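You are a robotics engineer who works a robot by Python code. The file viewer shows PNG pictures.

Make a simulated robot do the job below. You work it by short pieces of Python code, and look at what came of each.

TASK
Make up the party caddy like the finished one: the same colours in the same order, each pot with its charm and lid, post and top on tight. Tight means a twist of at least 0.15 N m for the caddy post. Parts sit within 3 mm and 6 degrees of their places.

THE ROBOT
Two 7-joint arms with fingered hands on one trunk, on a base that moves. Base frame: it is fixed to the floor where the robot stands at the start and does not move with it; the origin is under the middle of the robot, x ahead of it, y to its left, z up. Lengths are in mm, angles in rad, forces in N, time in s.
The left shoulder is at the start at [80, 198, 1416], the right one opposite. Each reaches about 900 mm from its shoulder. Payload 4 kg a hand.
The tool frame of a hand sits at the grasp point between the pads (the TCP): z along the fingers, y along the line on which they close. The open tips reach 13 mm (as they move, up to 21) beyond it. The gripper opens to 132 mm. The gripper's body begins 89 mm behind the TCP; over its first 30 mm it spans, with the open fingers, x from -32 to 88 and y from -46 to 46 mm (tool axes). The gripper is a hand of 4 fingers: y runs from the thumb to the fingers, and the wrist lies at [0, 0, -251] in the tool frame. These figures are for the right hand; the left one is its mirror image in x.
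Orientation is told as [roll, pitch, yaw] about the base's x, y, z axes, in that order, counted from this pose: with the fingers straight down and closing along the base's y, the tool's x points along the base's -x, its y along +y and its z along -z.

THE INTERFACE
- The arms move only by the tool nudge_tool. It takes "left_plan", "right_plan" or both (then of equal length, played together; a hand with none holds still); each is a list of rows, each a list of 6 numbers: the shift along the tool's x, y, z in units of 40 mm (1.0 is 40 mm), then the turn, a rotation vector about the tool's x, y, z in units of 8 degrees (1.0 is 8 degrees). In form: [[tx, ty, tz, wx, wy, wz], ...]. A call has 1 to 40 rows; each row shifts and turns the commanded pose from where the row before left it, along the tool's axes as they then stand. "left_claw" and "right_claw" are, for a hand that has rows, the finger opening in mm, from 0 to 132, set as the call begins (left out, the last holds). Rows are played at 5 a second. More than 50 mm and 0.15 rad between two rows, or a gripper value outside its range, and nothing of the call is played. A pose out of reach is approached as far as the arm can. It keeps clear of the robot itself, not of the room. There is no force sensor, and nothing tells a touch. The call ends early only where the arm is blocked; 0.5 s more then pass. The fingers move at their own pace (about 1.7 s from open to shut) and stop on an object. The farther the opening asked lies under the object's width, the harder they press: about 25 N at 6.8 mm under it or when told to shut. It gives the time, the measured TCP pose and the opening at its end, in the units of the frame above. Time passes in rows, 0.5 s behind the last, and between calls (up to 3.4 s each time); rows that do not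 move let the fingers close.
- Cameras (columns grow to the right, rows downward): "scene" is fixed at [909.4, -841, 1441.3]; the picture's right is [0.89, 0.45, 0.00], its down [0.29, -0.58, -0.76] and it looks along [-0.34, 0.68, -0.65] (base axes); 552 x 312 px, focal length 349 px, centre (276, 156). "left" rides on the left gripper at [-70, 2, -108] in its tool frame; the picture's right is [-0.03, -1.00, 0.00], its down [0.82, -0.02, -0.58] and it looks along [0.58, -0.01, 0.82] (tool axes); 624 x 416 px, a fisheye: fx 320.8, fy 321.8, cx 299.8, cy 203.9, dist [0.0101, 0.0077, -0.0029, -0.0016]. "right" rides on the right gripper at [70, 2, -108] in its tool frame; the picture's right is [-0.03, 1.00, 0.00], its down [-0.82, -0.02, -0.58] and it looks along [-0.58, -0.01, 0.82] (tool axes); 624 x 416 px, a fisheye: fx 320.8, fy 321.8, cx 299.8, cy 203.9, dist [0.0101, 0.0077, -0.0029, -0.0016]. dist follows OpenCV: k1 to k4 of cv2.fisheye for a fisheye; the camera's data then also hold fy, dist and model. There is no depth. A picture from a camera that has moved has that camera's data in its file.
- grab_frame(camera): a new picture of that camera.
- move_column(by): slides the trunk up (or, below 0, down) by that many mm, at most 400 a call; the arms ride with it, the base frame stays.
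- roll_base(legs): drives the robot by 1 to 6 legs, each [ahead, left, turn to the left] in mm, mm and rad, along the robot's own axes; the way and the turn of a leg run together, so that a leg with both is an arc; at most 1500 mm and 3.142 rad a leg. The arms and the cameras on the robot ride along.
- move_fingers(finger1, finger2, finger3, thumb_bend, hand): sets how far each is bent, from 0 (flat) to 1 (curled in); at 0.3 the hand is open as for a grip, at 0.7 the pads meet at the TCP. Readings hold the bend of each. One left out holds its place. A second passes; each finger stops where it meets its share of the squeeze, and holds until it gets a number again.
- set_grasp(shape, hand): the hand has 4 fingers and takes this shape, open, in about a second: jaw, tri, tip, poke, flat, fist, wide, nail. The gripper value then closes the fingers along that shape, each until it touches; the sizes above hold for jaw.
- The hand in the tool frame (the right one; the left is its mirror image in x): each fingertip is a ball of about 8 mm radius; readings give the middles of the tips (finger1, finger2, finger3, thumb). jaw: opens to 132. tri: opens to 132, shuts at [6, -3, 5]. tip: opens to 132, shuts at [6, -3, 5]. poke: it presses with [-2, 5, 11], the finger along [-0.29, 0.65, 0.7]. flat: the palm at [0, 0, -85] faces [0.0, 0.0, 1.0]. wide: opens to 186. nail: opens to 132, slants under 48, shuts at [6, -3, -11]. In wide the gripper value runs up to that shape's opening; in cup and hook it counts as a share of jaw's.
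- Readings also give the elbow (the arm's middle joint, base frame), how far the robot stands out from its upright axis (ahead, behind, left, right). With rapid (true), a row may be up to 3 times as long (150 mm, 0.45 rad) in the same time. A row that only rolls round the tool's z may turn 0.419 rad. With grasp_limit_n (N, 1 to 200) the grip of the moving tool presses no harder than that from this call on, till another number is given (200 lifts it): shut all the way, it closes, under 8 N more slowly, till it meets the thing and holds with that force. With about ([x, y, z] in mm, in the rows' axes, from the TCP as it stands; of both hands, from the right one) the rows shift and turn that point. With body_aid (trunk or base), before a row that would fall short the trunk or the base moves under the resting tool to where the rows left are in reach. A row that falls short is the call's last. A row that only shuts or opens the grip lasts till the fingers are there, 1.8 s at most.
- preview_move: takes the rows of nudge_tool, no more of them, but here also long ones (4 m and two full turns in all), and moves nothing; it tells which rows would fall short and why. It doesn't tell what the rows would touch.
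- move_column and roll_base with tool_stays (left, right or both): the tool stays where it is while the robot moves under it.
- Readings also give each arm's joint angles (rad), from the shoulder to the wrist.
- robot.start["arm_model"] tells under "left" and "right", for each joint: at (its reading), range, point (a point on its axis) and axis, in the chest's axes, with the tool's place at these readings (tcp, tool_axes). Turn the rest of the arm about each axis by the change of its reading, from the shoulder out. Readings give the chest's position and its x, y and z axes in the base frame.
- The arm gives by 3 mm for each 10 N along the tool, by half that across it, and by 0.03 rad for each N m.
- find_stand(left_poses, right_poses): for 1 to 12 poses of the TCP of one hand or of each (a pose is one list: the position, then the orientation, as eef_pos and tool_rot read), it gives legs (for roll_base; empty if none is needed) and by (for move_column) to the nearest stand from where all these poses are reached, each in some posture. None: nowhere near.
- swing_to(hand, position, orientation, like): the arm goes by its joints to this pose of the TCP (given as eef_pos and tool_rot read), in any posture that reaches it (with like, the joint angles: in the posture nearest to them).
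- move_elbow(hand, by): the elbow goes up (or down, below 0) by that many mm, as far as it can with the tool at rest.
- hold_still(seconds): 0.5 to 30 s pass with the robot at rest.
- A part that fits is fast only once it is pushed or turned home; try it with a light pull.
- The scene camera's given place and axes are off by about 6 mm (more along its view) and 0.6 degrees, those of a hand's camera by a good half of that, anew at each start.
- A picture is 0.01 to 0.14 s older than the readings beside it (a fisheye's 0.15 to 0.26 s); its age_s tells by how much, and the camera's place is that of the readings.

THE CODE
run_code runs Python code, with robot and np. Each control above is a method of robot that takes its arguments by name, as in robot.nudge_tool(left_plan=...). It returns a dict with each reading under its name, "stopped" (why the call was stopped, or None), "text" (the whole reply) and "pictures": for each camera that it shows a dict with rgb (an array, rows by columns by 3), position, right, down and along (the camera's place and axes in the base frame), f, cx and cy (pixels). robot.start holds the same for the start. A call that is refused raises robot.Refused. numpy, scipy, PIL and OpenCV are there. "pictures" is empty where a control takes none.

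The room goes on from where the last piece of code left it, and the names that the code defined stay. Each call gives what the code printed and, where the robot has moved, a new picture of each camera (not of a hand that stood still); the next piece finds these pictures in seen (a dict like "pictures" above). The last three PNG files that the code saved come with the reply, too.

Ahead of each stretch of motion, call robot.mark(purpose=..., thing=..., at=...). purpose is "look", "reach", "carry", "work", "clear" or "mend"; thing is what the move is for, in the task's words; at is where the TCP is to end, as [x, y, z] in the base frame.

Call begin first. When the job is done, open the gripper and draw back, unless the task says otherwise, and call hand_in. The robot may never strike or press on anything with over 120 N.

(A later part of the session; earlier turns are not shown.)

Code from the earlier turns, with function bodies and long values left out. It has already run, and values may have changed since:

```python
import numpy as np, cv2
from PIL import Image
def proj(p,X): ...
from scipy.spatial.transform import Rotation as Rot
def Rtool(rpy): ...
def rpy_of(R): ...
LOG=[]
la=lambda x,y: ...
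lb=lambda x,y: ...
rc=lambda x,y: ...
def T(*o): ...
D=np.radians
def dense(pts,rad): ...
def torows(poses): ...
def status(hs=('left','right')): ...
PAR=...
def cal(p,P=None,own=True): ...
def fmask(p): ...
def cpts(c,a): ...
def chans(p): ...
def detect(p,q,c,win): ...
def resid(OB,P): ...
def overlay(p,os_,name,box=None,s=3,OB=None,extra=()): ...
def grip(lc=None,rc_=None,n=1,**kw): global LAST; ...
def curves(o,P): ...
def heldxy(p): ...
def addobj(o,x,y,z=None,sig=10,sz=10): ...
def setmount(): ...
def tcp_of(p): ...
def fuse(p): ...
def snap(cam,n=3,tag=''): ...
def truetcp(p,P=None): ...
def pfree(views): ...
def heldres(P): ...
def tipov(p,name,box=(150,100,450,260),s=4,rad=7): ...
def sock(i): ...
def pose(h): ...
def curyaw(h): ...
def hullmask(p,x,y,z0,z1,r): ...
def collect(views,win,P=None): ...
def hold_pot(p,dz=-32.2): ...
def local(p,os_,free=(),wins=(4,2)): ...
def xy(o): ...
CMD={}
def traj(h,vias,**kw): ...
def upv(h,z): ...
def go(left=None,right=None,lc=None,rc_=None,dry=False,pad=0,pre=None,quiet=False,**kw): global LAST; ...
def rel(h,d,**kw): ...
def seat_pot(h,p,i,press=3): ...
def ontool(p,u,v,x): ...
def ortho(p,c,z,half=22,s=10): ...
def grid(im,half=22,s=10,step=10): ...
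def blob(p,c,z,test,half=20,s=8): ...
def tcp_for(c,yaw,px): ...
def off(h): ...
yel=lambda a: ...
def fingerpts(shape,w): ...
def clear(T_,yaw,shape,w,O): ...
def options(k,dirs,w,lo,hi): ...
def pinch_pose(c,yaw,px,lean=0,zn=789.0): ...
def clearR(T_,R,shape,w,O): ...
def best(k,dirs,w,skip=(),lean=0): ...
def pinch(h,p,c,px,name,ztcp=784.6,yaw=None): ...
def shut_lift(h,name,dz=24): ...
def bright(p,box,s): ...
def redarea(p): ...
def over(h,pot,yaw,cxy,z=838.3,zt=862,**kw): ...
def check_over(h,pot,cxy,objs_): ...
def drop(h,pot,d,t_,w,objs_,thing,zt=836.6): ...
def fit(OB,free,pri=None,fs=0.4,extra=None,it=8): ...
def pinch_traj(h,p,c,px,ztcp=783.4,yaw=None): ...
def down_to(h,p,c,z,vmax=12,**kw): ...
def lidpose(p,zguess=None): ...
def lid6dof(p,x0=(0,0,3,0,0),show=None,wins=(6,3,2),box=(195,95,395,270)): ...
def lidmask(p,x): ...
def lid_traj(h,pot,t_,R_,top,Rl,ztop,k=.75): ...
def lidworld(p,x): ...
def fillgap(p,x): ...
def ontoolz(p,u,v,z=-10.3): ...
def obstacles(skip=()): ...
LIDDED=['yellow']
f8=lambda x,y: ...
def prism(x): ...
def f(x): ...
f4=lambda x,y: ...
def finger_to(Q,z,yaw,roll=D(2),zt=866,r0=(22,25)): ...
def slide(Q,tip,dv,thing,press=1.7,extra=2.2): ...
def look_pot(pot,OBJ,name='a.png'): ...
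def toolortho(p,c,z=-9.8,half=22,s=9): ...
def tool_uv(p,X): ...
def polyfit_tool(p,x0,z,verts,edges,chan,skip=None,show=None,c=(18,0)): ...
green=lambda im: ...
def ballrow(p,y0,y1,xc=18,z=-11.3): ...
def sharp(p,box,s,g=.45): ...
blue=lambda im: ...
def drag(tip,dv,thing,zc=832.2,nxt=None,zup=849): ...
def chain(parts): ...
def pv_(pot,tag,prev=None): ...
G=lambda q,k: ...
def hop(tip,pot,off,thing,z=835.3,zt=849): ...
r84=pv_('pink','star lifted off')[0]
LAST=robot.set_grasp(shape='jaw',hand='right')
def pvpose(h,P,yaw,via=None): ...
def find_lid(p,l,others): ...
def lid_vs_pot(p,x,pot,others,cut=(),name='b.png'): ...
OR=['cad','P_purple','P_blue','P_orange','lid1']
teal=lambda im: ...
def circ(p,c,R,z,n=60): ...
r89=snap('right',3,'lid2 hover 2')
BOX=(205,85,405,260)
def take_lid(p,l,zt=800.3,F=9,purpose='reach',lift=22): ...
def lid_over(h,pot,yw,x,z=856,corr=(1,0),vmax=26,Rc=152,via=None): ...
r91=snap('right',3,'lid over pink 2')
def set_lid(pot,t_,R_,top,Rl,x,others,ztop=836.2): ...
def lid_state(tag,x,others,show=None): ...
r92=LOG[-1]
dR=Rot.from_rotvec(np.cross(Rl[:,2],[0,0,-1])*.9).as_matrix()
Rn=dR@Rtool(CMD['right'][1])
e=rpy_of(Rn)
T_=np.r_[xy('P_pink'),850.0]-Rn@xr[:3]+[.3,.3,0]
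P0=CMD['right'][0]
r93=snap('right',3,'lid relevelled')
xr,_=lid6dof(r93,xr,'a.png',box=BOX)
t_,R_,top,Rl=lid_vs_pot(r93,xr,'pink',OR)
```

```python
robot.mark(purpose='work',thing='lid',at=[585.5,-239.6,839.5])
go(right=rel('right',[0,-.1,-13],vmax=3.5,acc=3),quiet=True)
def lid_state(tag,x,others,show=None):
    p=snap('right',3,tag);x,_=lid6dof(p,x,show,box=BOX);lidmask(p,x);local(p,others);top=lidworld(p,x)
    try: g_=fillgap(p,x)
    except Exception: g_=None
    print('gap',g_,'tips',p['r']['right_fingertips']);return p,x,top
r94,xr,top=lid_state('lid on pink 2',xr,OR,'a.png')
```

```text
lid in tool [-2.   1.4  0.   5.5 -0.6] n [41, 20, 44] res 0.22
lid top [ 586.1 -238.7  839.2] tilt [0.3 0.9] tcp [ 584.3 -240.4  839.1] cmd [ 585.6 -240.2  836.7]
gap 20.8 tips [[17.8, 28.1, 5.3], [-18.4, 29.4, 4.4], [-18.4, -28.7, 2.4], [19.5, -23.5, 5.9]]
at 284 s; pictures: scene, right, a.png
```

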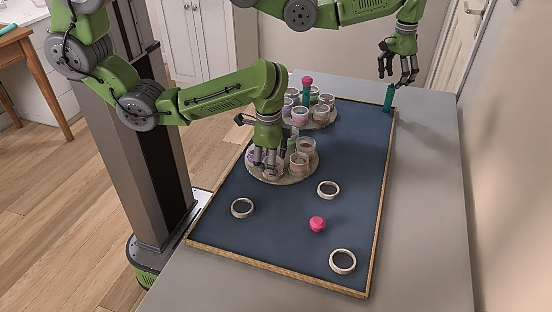

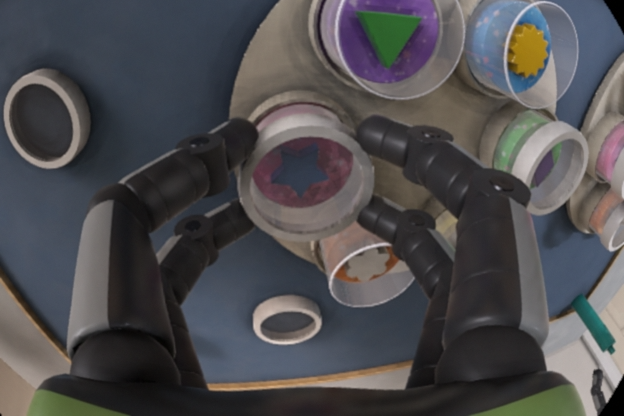

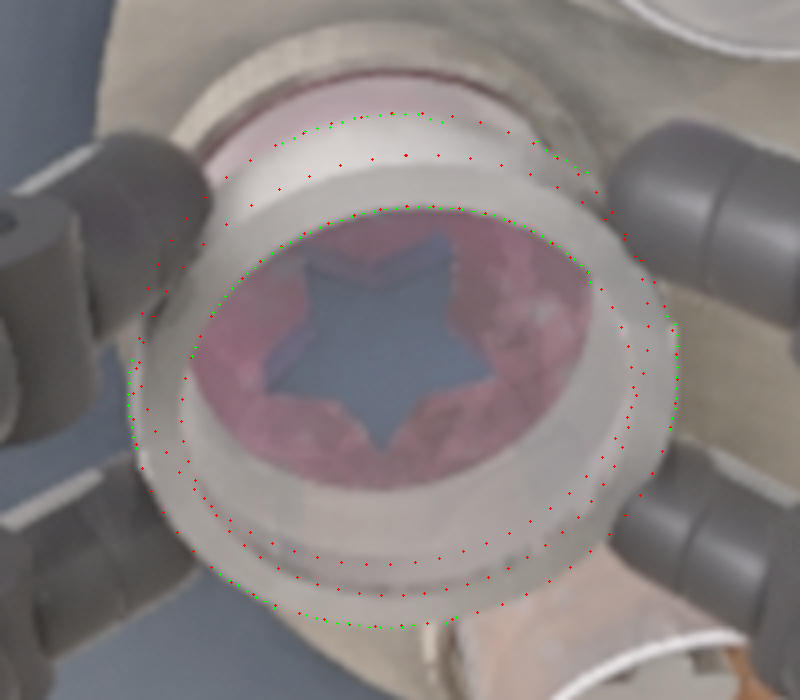

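```python
def press_pull(pot,x,others,dz=-4.3,F=16):
    P0=CMD['right'][0].copy();robot.mark(purpose='work',thing='lid',at=[float(P0[0]),float(P0[1]),839])
    go(right=rel('right',[0,0,dz],vmax=2.5,acc=3),rc_=0,grasp_limit_n=F,quiet=True)
    p,x,top=lid_state(pot+' pressed',x,others);tz=truetcp(p)[0][2]
    robot.mark(purpose='work',thing='lid',at=[float(P0[0]),float(P0[1]),float(tz+3)])
    go(right=rel('right',[0,0,p['t'][2]+3.3-CMD['right'][0][2]],vmax=3.5,acc=3),quiet=True,grasp_limit_n=12)
    q,x,top2=lid_state(pot+' pulled',x,others)
    Image.fromarray(np.hstack([bright(k,(205,70,405,260),4) for k in(p,q)])).save('a.png');return q,x,top2[2]-top[2]
r95,xr,rise=press_pull('pink',xr,OR);print(rise)
```

```text
lid in tool [-2.3  1.9 -0.8  6.3 -0.5] n [38, 19, 46] res 0.22
lid top [ 586.6 -237.9  838.3] tilt [0.5 0.1] tcp [ 584.6 -240.   837.3] cmd [ 585.6 -240.2  832.4]
gap None tips [[17.9, 26.4, 3.9], [-18.4, 29.4, 4.4], [-17.6, -27.2, 3.1], [19.4, -23.7, 4.3]]
lid in tool [-2.1  1.3  0.3  4.7 -0.6] n [39, 18, 41] res 0.17
lid top [ 585.9 -238.8  840. ] tilt [0.1 1.6] tcp [ 584.  -240.4  840.1] cmd [ 585.6 -240.2  840.6]
gap 21.2 tips [[18.7, 26.6, 5.6], [-18.3, 29.0, 5.0], [-17.9, -27.9, 4.5], [19.0, -24.4, 4.6]]
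1.7014576007703681
at 286 s; pictures: scene, a.png
```

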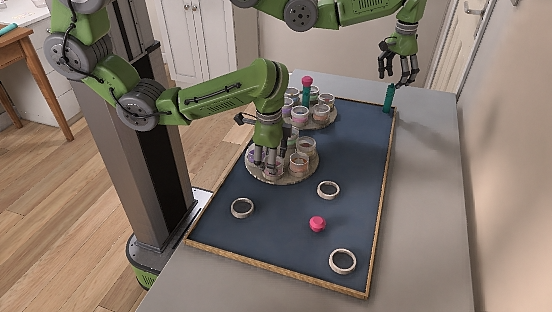

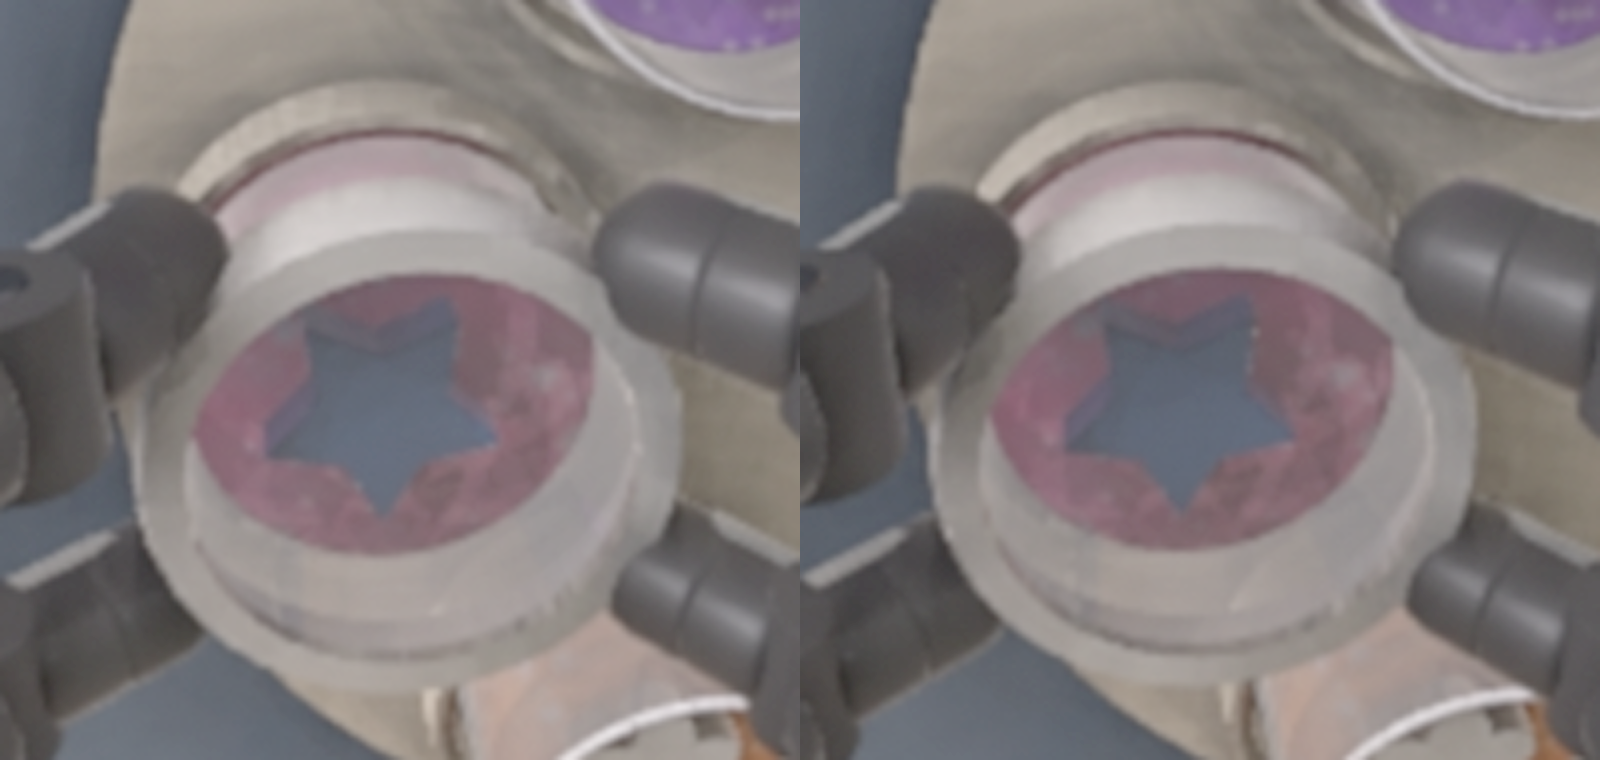

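```python
robot.mark(purpose='work',thing='lid',at=[584,-240.4,843])
go(right=rel('right',[0,0,3.2],vmax=3.5,acc=3),quiet=True)
r96,xr,top=lid_state('pink pulled 2',xr,OR)
Image.fromarray(np.hstack([bright(k,(205,70,405,260),4) for k in(r95,r96)])).save('a.png')
```

```text
lid in tool [-2.   1.   0.4  4.7 -1.3] n [40, 14, 42] res 0.18
lid top [ 586.6 -239.1  843.7] tilt [0.7 2. ] tcp [ 584.8 -240.4  844. ] cmd [ 585.6 -240.2  843.8]
gap None tips [[18.7, 26.6, 5.6], [-18.3, 29.0, 5.0], [-17.9, -28.9, 3.8], [19.0, -24.4, 4.6]]
at 287 s; pictures: scene, right, a.png
```

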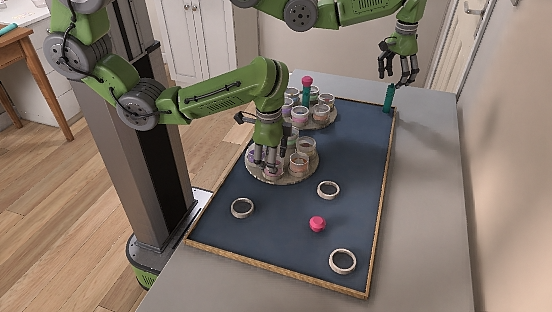

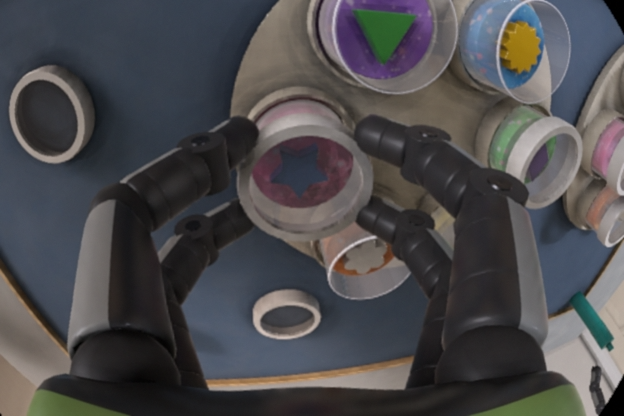

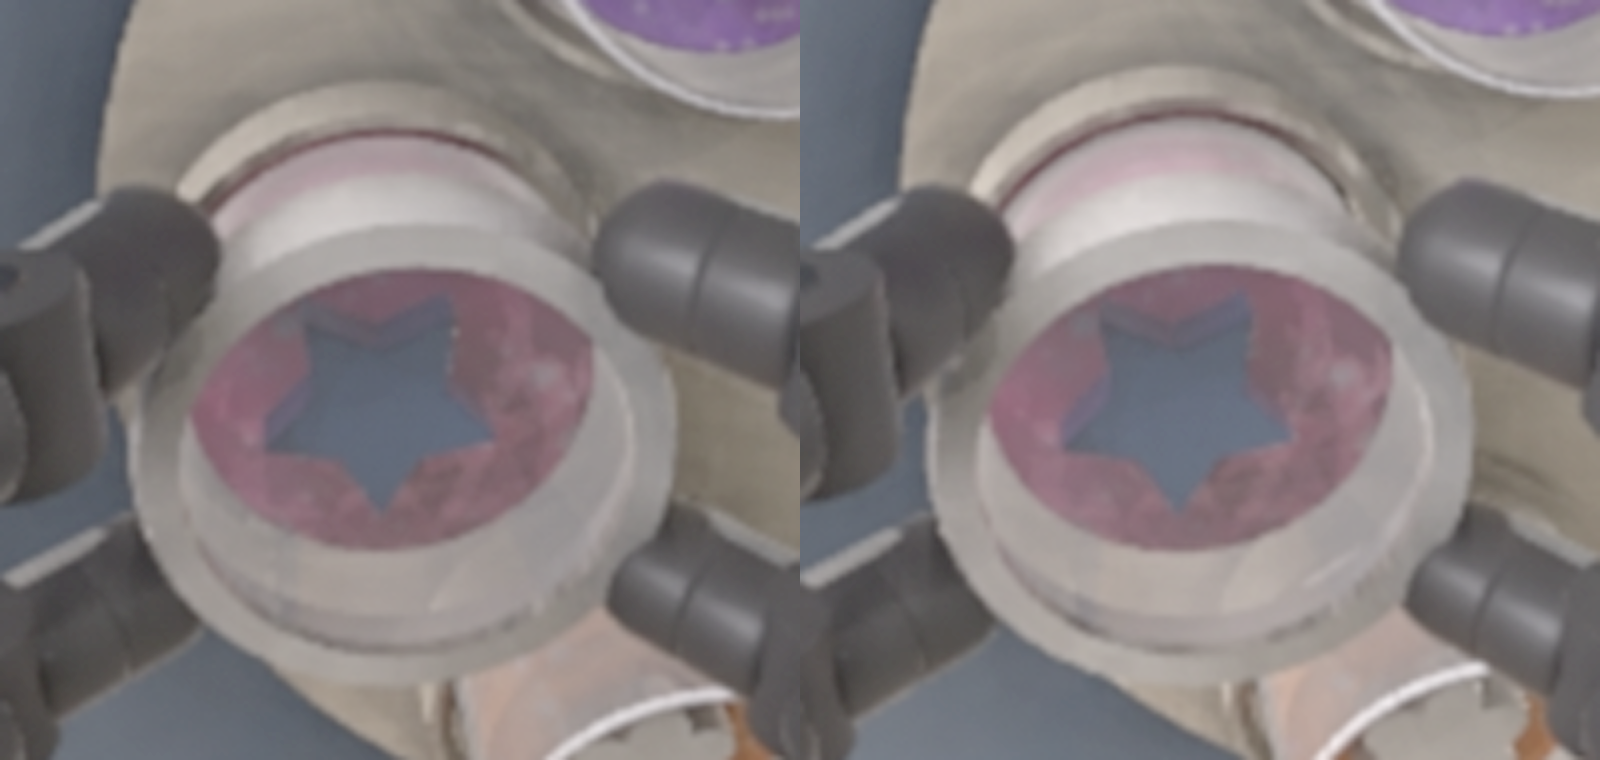

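```python
LIDDED.append('pink')
def leave_to(l,yw,down,zt=860):
    P0=CMD['right'][0];robot.mark(purpose='clear',thing='lid',at=[float(P0[0]),float(P0[1]),839])
    go(right=rel('right',[0,0,down],vmax=4,acc=3),quiet=True);grip(rc_=58,n=1)
    c=xy(l)+[.5,0];robot.mark(purpose='reach',thing='lid',at=[*c,802])
    go(right=traj('right',[upv('right',zt),[*c,zt],[*c,824]],yaw=yw,rad=[(8,22),(40,30)],rot=(20,-15),vmax=40,acc=11),rc_=62,grasp_limit_n=9)
    p=snap('right',3,l+' hover');return p
r97=leave_to('lid3',D(67.9),-6.3)
OB=find_lid(r97,'lid3',['cad','P_orange','lid5']);overlay(r97,['lid3'],'a.png',(200,70,400,240),4,OB)
```

```text
right [585.9, -239.5, 837.0] [0.112, 0.006, 0.148] w 59.2 tips [[17.8, 36.9, 5.0], [-18.1, 38.7, 4.8], [-18.4, -37.9, 5.1], [19.5, -37.1, 4.0]] q [-0.199, -0.478, 0.976, 1.478, 2.231, 2.56, 0.761]
t 289.2 chest z 1281.7 stopped None
11 rows; err {'right': [0.4, 0.6, 0.7]}
right [741.4, -227.8, 824.7] [0.002, 0.004, 1.189] w 61.5 tips [[18.0, 38.7, 4.8], [-17.9, 37.4, 4.6], [-18.5, -38.9, 5.5], [19.1, -39.0, 4.7]] q [-0.178, 0.12, 0.848, 0.812, 2.344, 2.232, -0.113]
t 291.9 chest z 1281.7 stopped None
lid3 [ 741.5 -228.9] tcp [ 741.  -228.1  825.2]
at 292 s; pictures: scene, right, a.png
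```

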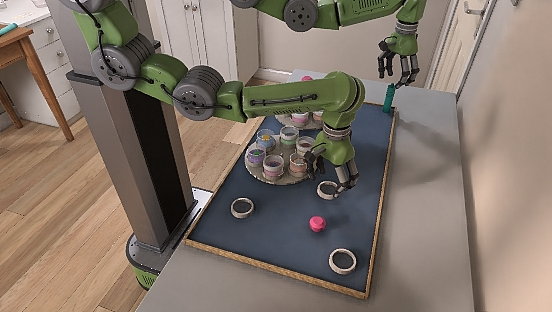

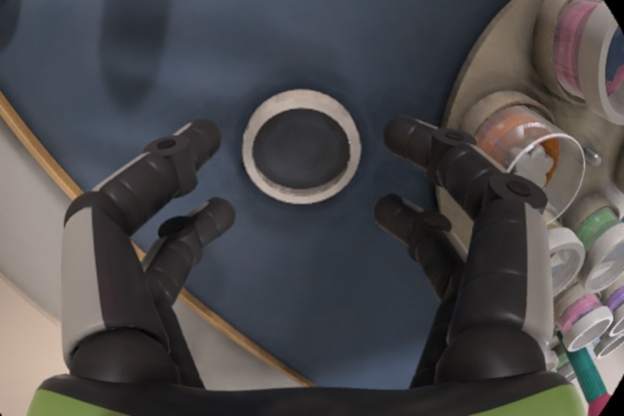

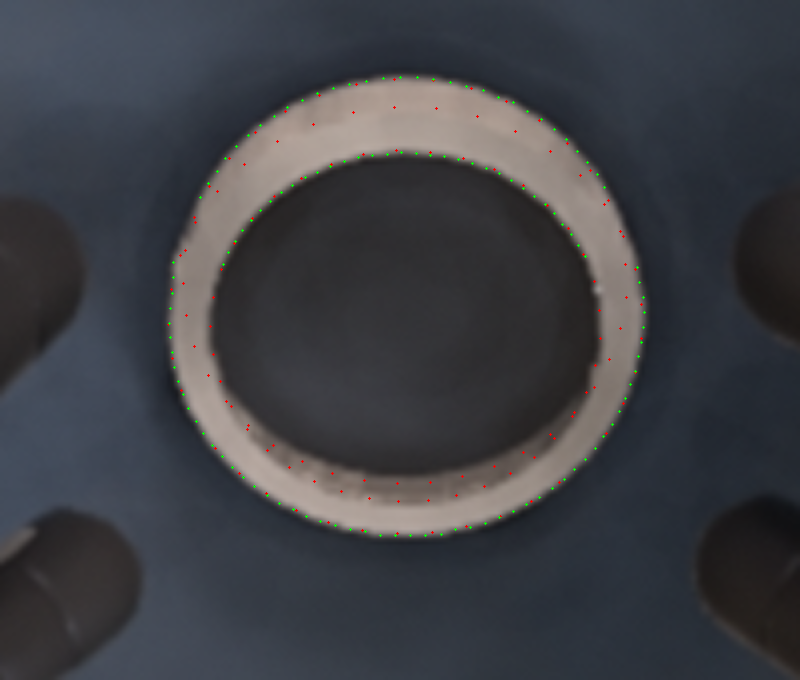

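```python
r98,xr=take_lid(r97,'lid3',lift=32)
def lid_over(h,pot,yw,x,z=852.5,corr=(.5,0),vmax=26,Rc=152,via=None,zt=857):
    t=xy('P_'+pot)-(Rtool([0,0,yw])@x[:3])[:2]+np.array(corr);P0=CMD[h][0][:2];E=t if via is None else np.array(via,float)
    u=[s for s in np.linspace(0,1,200) if np.linalg.norm(P0+s*(E-P0)-xy('cad'))<Rc];m=P0+(u[0] if u else 1)*(E-P0)
    vias=[[*m,zt]]+([[*via,zt]] if via is not None and np.linalg.norm(m-E)>5 else [])+[[*t,zt],[*t,z]]
    robot.mark(purpose='carry',thing='lid',at=[*t,840])
    return traj(h,vias,yaw=yw,rad=[10]*(len(vias)-2)+[(16,zt-z-.3)],rot=(5,-20),vmax=vmax,acc=7,vz=8)
if abs(xr[2]-2.3)<1.5 and LAST['right_width']>30:
    go(right=lid_over('right','orange',D(67.9),xr,Rc=140))
    OR=['cad','P_purple','P_blue','lid2','lid1'][:3]+['lid1']
    r99=snap('right',3,'lid over orange');xr,_=lid6dof(r99,xr,'a.png',box=BOX)
    t_,R_,top,Rl=lid_vs_pot(r99,xr,'orange',OR)
```

```text
right shift [  0.6  -0.8 -24.9]
right [742.5, -227.6, 802.0] [0.0, -0.002, 1.185] w 44.3 tips [[17.9, 29.0, 5.1], [-18.3, 33.1, 5.2], [-18.0, -33.0, 4.8], [19.0, -28.3, 6.4]] q [-0.176, 0.14, 0.778, 0.819, 2.396, 2.15, -0.063]
t 294.8 chest z 1281.7 stopped None
lid in tool [-1.9  0.2  2.8  0.   0.2] n [70, 40, 53] res 0.1
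6 rows; err {'right': [-1.2, 1.1, 0.6]}
right [740.3, -228.1, 833.7] [0.004, 0.003, 1.186] w 38.9 tips [[18.0, 27.0, 3.8], [-17.8, 26.4, 4.9], [-18.2, -26.8, 5.3], [18.7, -25.9, 5.6]] q [-0.176, 0.112, 0.876, 0.817, 2.32, 2.271, -0.14]
t 296.9 chest z 1281.1 stopped None
lid in tool [-0.1 -0.2  2.8  0.3 -4. ] n [55, 36, 50] res 0.09
8 rows; err {'right': [-0.5, 2.0, 0.0]}
right [642.1, -191.7, 852.5] [0.002, 0.003, 1.186] w 38.9 tips [[18.0, 27.0, 3.8], [-17.8, 26.4, 4.9], [-18.2, -26.8, 5.3], [18.7, -25.9, 5.6]] q [-0.335, -0.284, 1.168, 1.018, 2.196, 2.447, -0.103]
t 298.8 chest z 1280.8 stopped None
lid in tool [ 0.6 -0.1  1.7  0.5 -3. ] n [46, 34, 38] res 0.22
pot [ 642.  -193.8] lid top [ 641.7 -192.6  852. ] bottom [ 642.  -192.1  840.5] tilt deg [1.4 2.4] n [('P_orange', 39), ('P_orange', 39)] tcp [ 641.8 -191.9  853.8] [0.002 0.005 1.187]
at 299 s; pictures: scene, right, a.png, b.png
```

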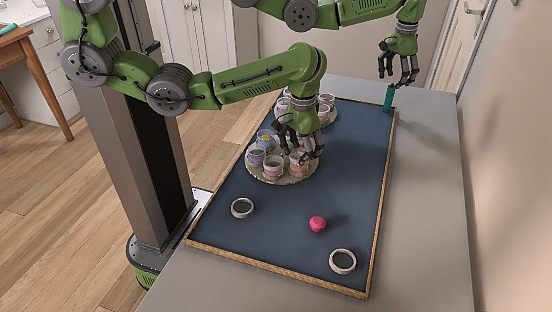

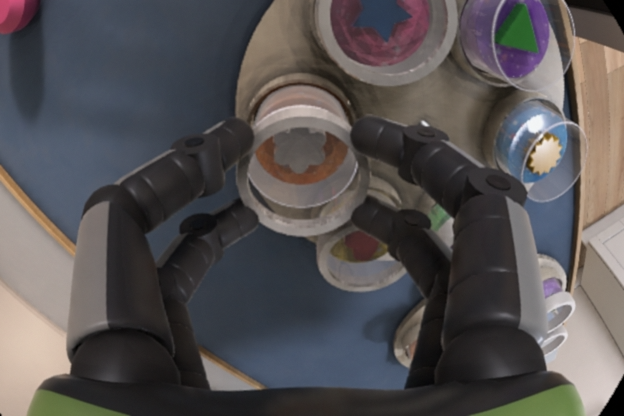

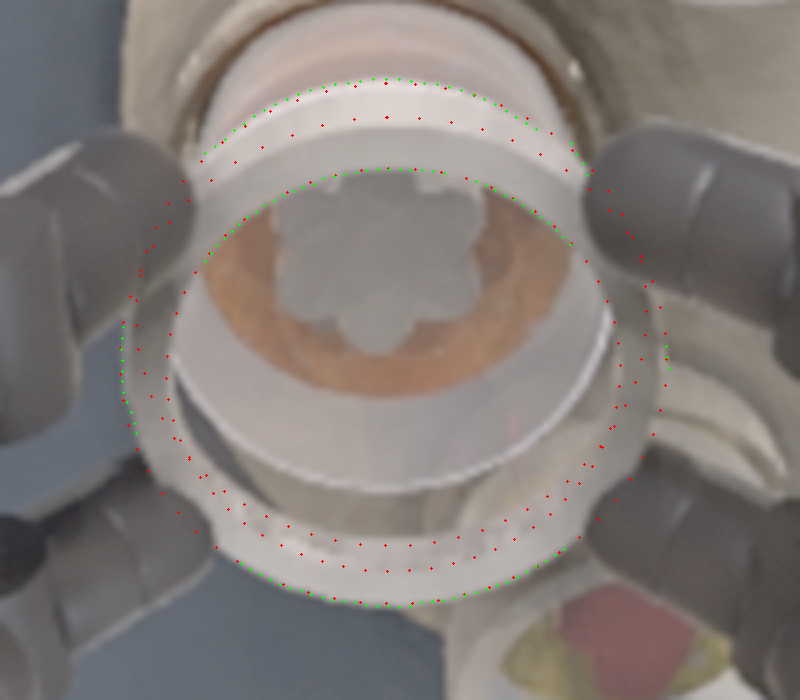

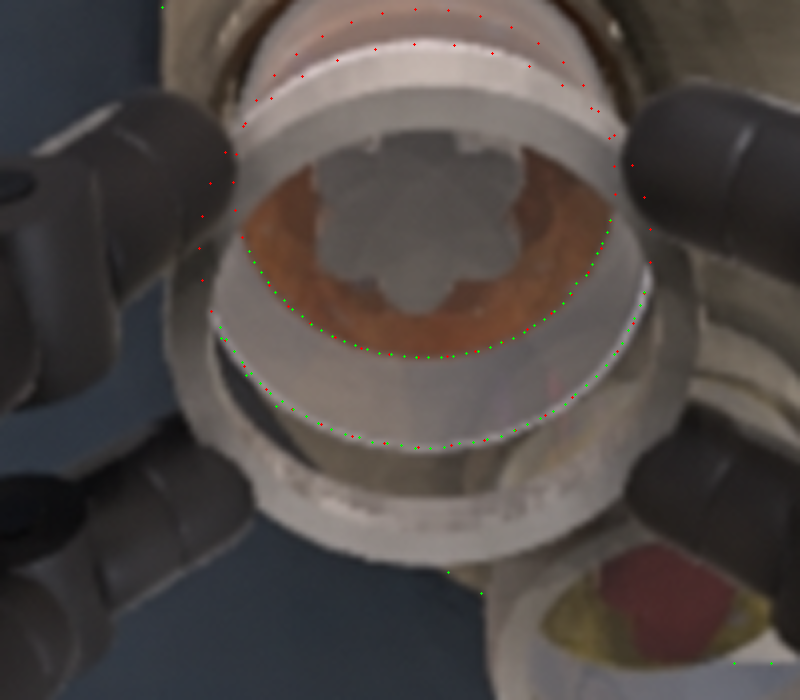

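```python
x98,_=lid6dof(r98,(0,0,2.8,0,-4),box=BOX)
def lidov(p,x,box=BOX,s=5):
    q=cal(p,own=False);im=bright(p,box,s);Rl=Rot.from_rotvec([D(x[3]),D(x[4]),0]).as_matrix();a=np.linspace(0,6.283,70)
    for r_,z in((PAR['lidRo']-.15,.4),(PAR['lidRo'],PAR['lidH']),(PAR['lidRi'],0)):
        for u in (proj(q,p['t']+(np.array(x[:3])+np.c_[r_*np.cos(a),r_*np.sin(a),np.full(70,z)]@Rl.T)@p['R'].T)-box[:2]+.5)*s-.5: cv2.circle(im,(int(round(u[0])),int(round(u[1]))),1,(255,0,0),-1)
    return im
Image.fromarray(np.hstack([lidov(r98,x98,(225,95,385,245),6),lidov(r99,x98,(225,95,385,245),6)])).save('a.png')
xr=x98;t_,R_,top,Rl=lid_vs_pot(r99,xr,'orange',OR)
```

```text
lid in tool [-0.1 -0.2  2.8  0.3 -4. ] n [55, 36, 50] res 0.09
pot [ 641.9 -193.8] lid top [ 641.9 -192.   850.9] bottom [ 642.3 -191.3  839.3] tilt deg [1.6 3.4] n [('P_orange', 38), ('P_orange', 38)] tcp [ 641.8 -191.9  853.8] [0.002 0.005 1.187]
at 299 s; pictures: a.png, b.png
```

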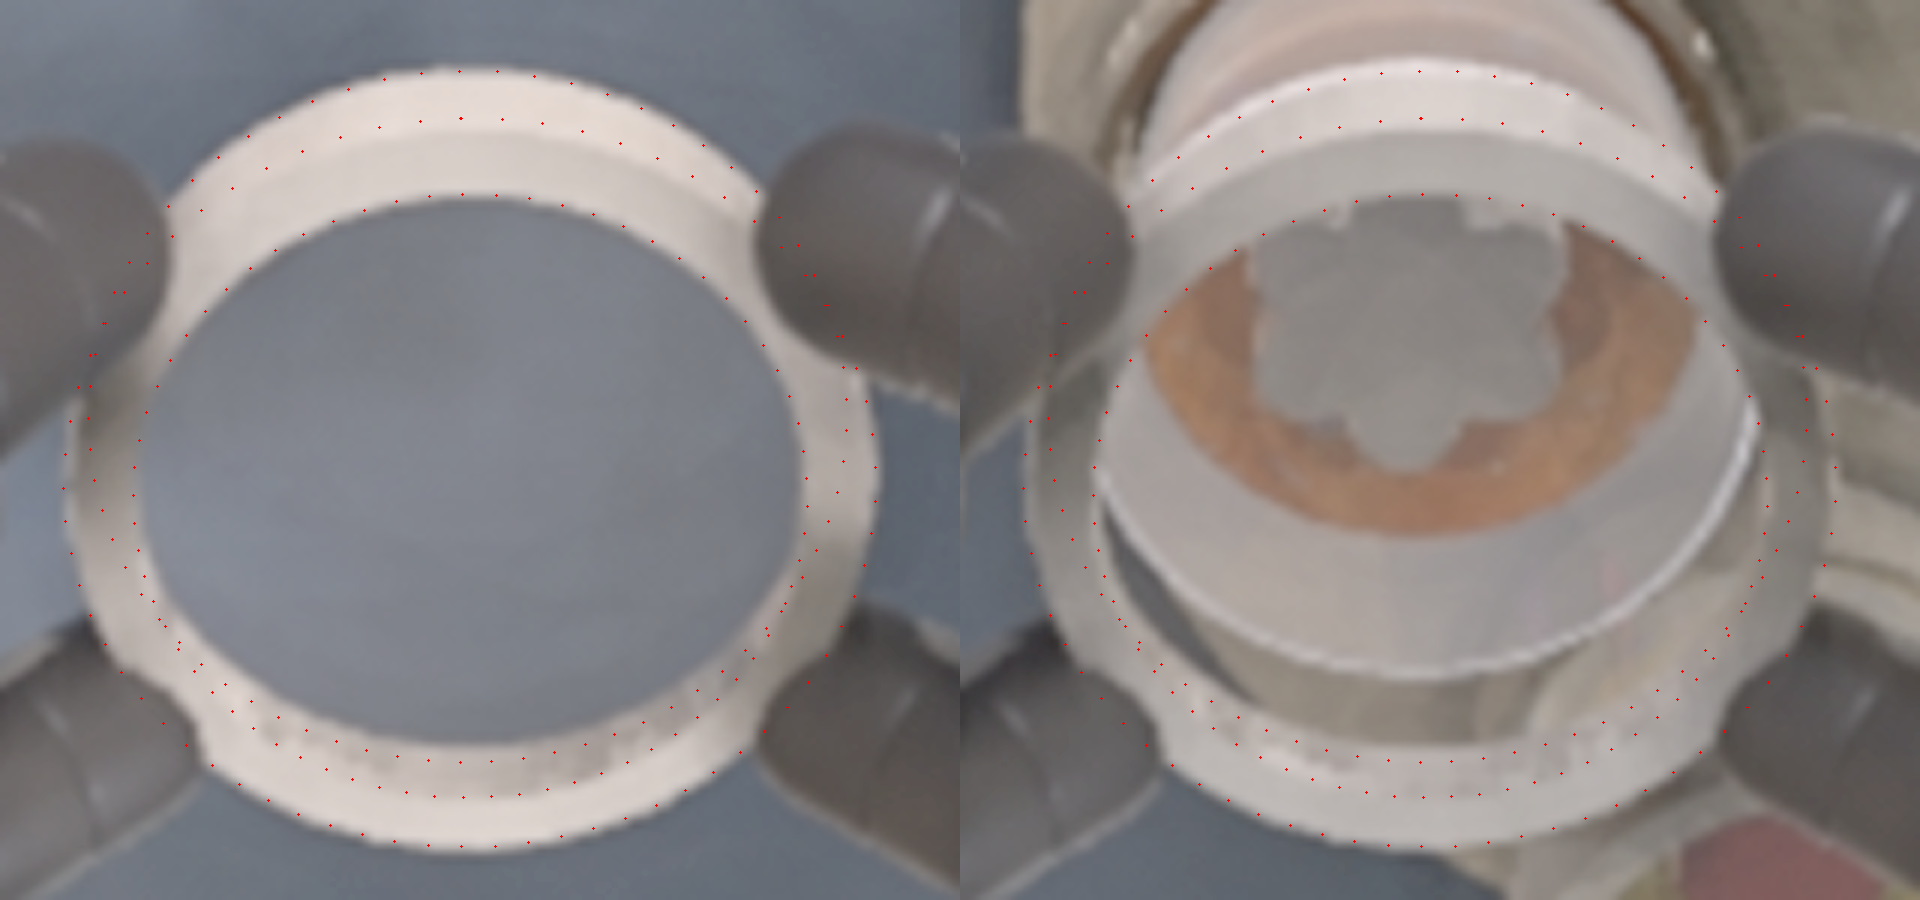

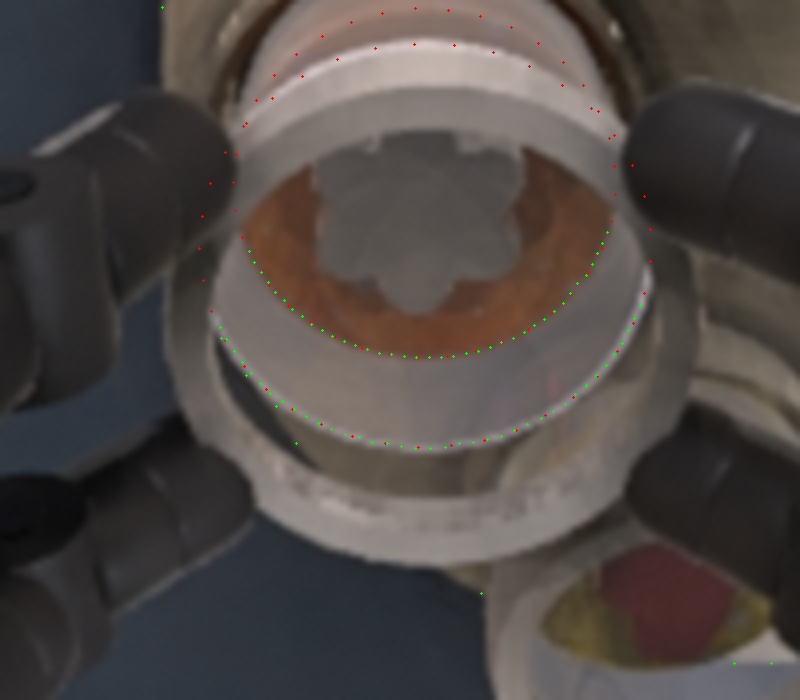

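```python
def align(pot,t_,R_,top,Rl,x,others,ztop=849.4,k=.9):
    dR=Rot.from_rotvec(np.cross(Rl[:,2],[0,0,-1])*k).as_matrix();bot=top+Rl[:,2]*11.6
    Tn=np.r_[xy('P_'+pot),ztop-11.6]+dR@(t_-bot);d=Tn-t_;e=rpy_of(dR@Rtool(CMD['right'][1]));e[2]+=2*np.pi*np.round((CMD['right'][1][2]-e[2])/(2*np.pi))
    T_=CMD['right'][0]+d;print('shift',np.round(d,1));robot.mark(purpose='carry',thing='lid',at=[float(v) for v in T_])
    go(right=traj('right',[T_],yaw=e[2],tilt=e[:2],vmax=2,acc=3),quiet=True)
    p=snap('right',3,'lid aligned '+pot);o=lid_vs_pot(p,x,pot,others);Image.fromarray(lidov(p,x,(225,95,385,245),5)).save('a.png');return (p,)+o
r100,t_,R_,top,Rl=align('orange',t_,R_,top,Rl,xr,OR)
```

```text
shift [ 0.  -1.8 -1.5]
pot [ 642.2 -193.9] lid top [ 642.  -193.4  849.2] bottom [ 642.1 -193.2  837.6] tilt deg [0.3 0.8] n [('P_orange', 37), ('P_orange', 39)] tcp [ 641.9 -193.2  852. ] [0.007 0.055 1.188]
at 300 s; pictures: scene, right, b.png, a.png
```

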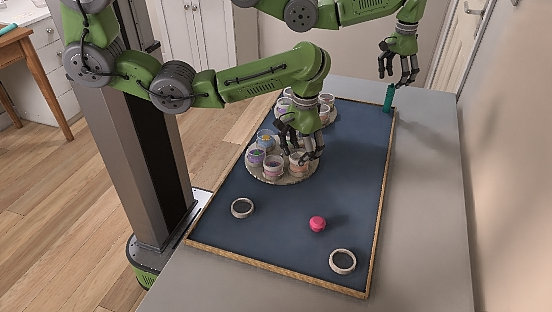

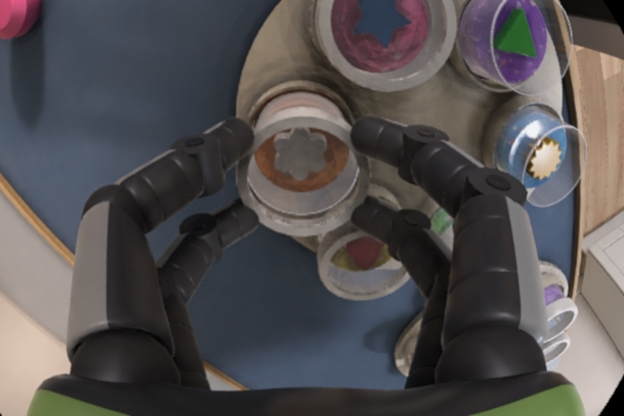

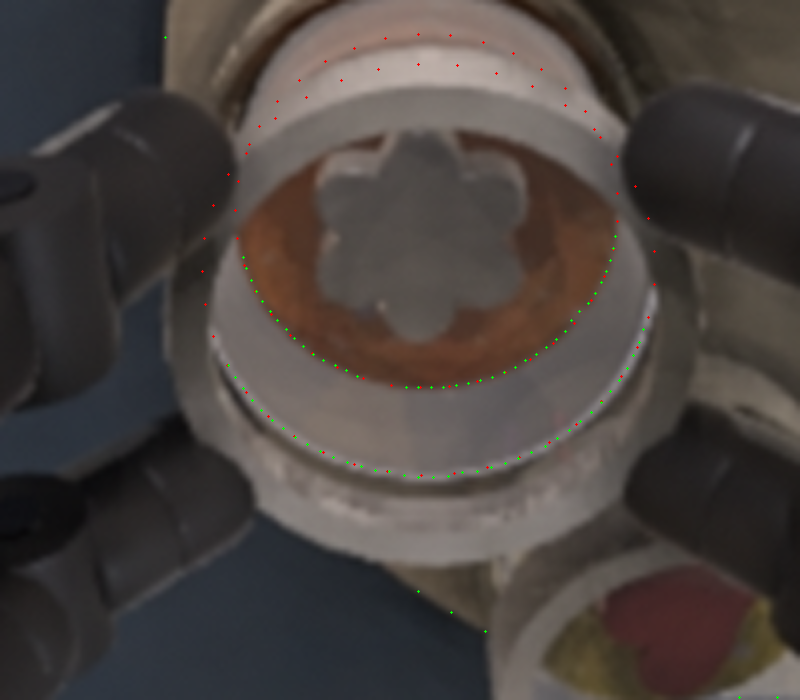

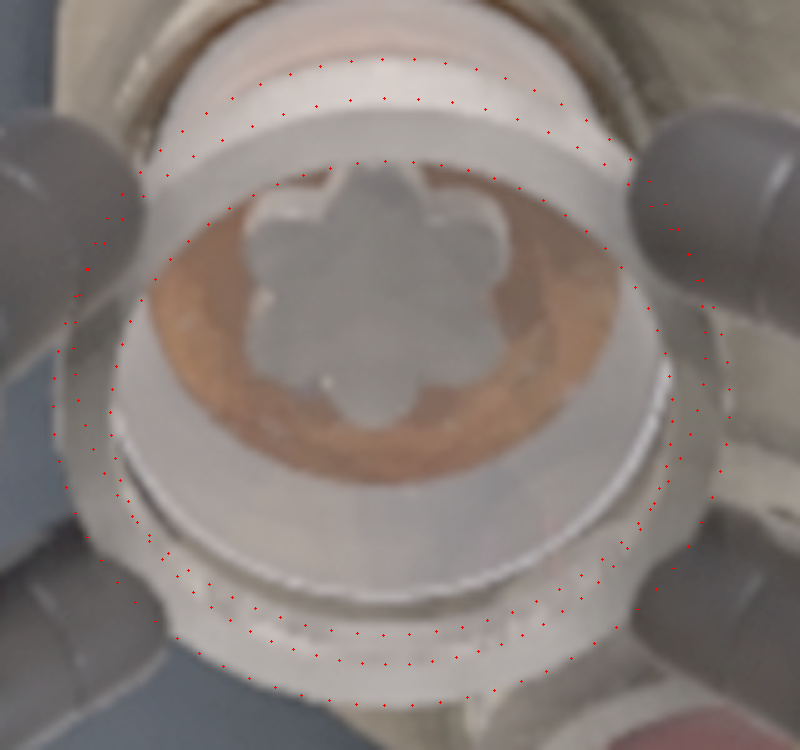

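```python
def lower(pot,top,Rl,x,others,bias=(.2,.1)):
    bot=top+Rl[:,2]*11.6;d=np.r_[(xy('P_'+pot)-bot[:2])*.7+bias,836.2-top[2]];P0=CMD['right'][0].copy();T_=P0+d
    robot.mark(purpose='work',thing='lid',at=[float(T_[0]),float(T_[1]),840])
    go(right=traj('right',[[T_[0],T_[1],P0[2]-1],T_],tilt=tuple(CMD['right'][1][:2]),rad=.5,vmax=3.5,acc=3),quiet=True)
    return lid_state('lid on '+pot,x,others,'a.png')
r101,xr,top=lower('orange',top,Rl,xr,OR)
```

```text
lid in tool [-0.1 -0.1  2.3  0.3 -2.7] n [52, 7, 46] res 0.12
lid top [ 641.4 -194.2  839.9] tilt [-0.1 -0.5] tcp [ 641.4 -194.1  842.2] cmd [ 642.9 -195.8  838. ]
gap 21.1 tips [[18.0, 27.0, 3.8], [-17.8, 28.0, 4.1], [-18.2, -26.8, 5.3], [18.7, -25.9, 5.6]]
at 301 s; pictures: scene, right, a.png
```

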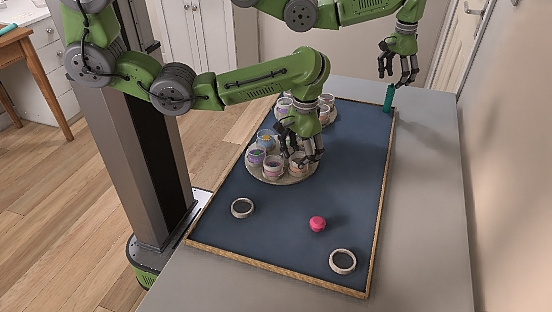

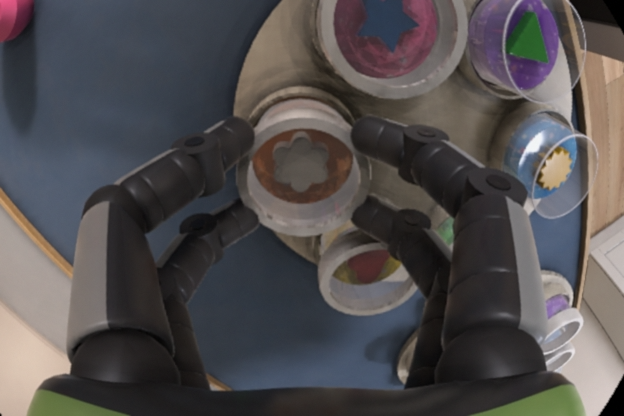

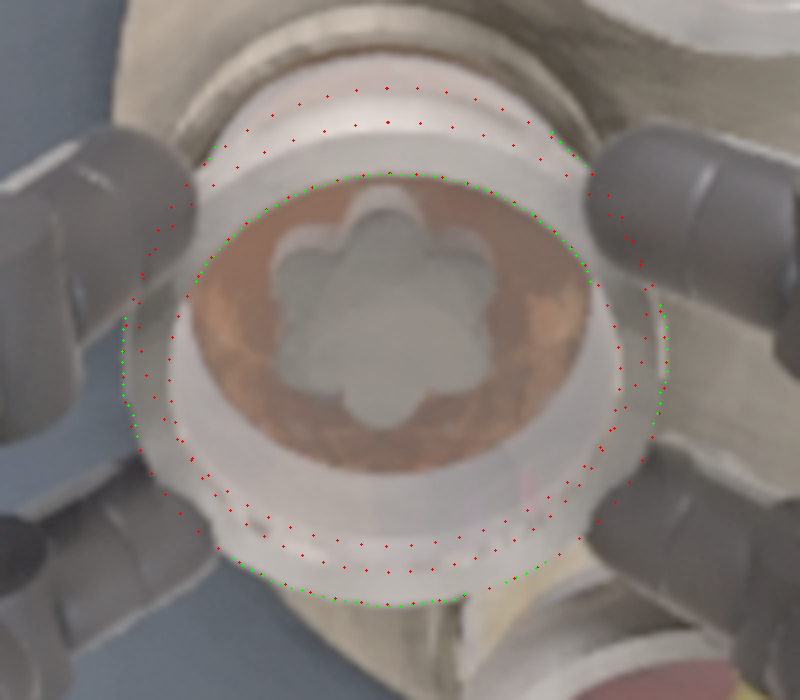

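```python
def press_pull(pot,x,others,dz=-3,F=12,up_=5.2):
    P0=CMD['right'][0].copy();robot.mark(purpose='work',thing='lid',at=[float(P0[0]),float(P0[1]),839])
    go(right=rel('right',[0,0,dz],vmax=2.5,acc=3),rc_=0,grasp_limit_n=F,quiet=True)
    p,x,top=lid_state(pot+' pressed',x,others);tz=(truetcp(p)[0][2]+p['t'][2])/2
    robot.mark(purpose='work',thing='lid',at=[float(P0[0]),float(P0[1]),float(tz+4)])
    go(right=rel('right',[0,0,tz+up_-CMD['right'][0][2]],vmax=4,acc=3),quiet=True,grasp_limit_n=9)
    q,x,top2=lid_state(pot+' pulled',x,others)
    Image.fromarray(np.hstack([bright(k,(205,70,405,260),4) for k in(p,q)])).save('a.png');return q,x,top2[2]-top[2]
r102,xr,rise=press_pull('orange',xr,OR);print(rise)
```

```text
lid in tool [-0.  -0.1  1.8  0.2 -2.8] n [50, 5, 41] res 0.09
lid top [ 641.8 -194.3  839.5] tilt [-0.  -0.3] tcp [ 641.8 -194.2  841.3] cmd [ 642.9 -195.8  835. ]
gap 20.4 tips [[17.9, 24.7, 3.4], [-18.4, 26.8, 5.5], [-18.2, -26.8, 5.3], [19.9, -24.7, 4.2]]
lid in tool [ 0.1  0.2  2.9  0.5 -4. ] n [43, 8, 43] res 0.1
lid top [ 641.8 -194.9  843.3] tilt [0.4 0.7] tcp [ 642.1 -194.8  846.2] cmd [ 642.9 -195.8  846.2]
gap 20.0 tips [[17.8, 26.0, 3.9], [-18.5, 28.1, 5.1], [-18.2, -26.8, 5.3], [19.0, -25.1, 4.3]]
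3.799203788939394
at 302 s; pictures: scene, right, a.png
```

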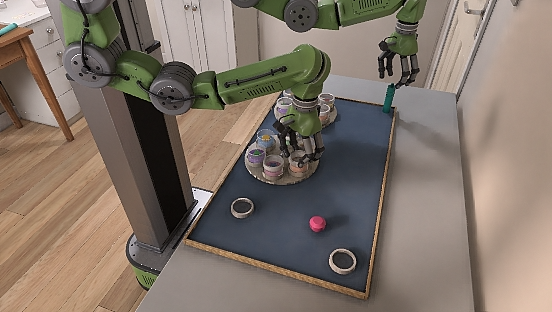

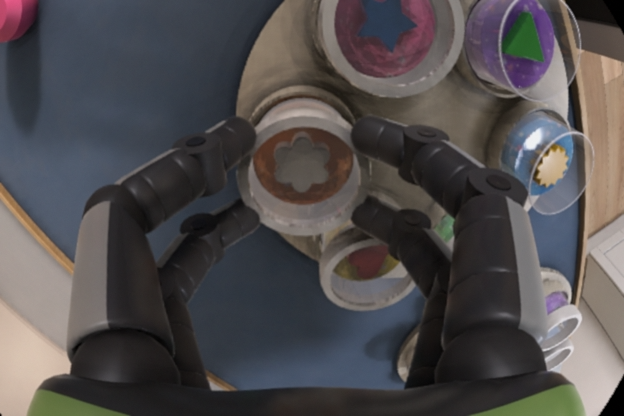

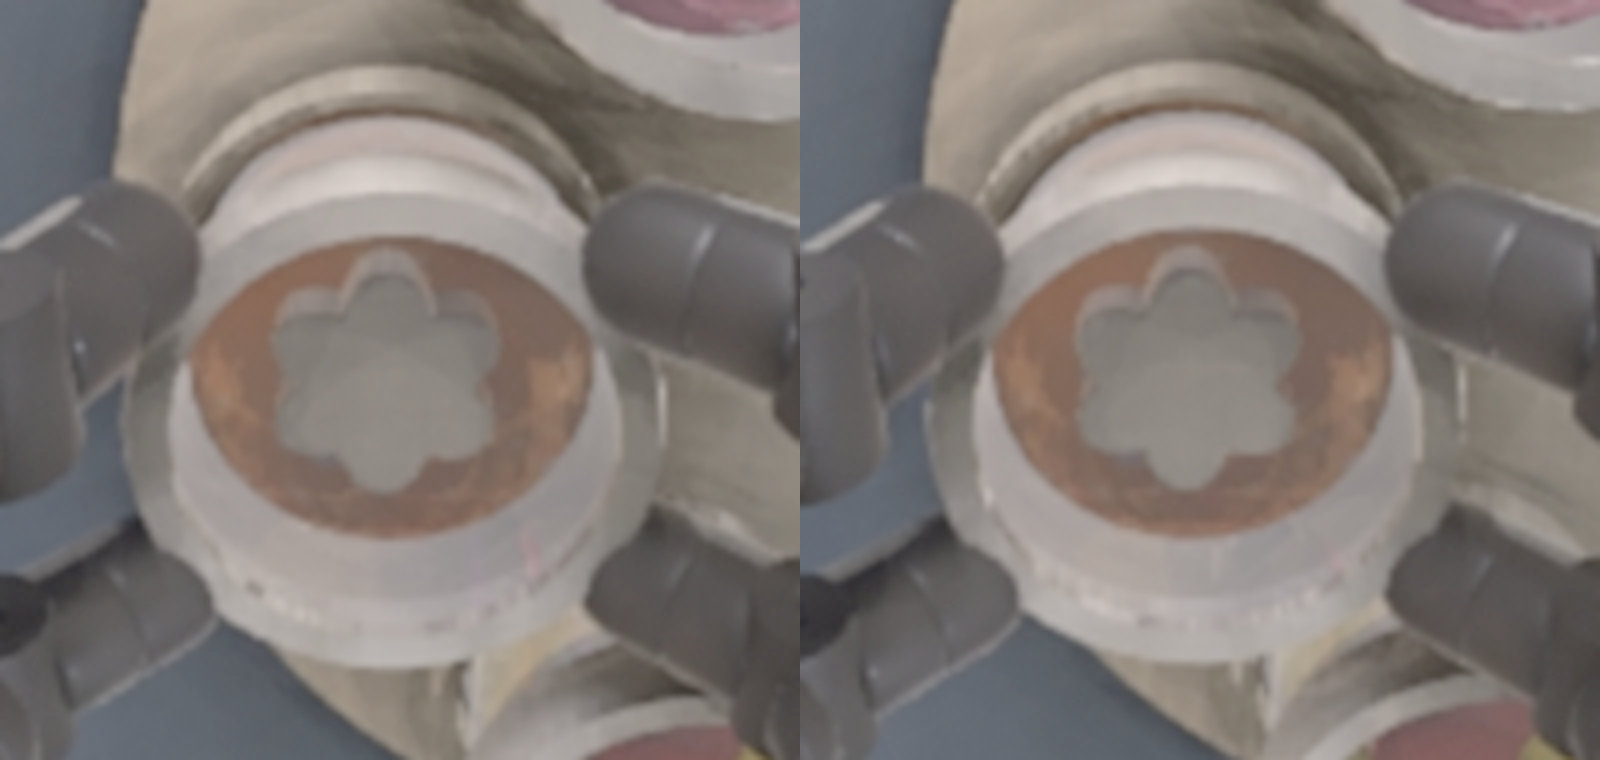

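```python
LIDDED.append('orange')
sc=snap('scene',4,'corner')
Image.fromarray(np.hstack([grid((255*(ortho(q,xy('lid5'),797,90,3)/255.)**.6).astype(np.uint8),90,3,10) for q in(r89,r84,sc)])).save('a.png')
```

```text
at 302 s; pictures: a.png
```

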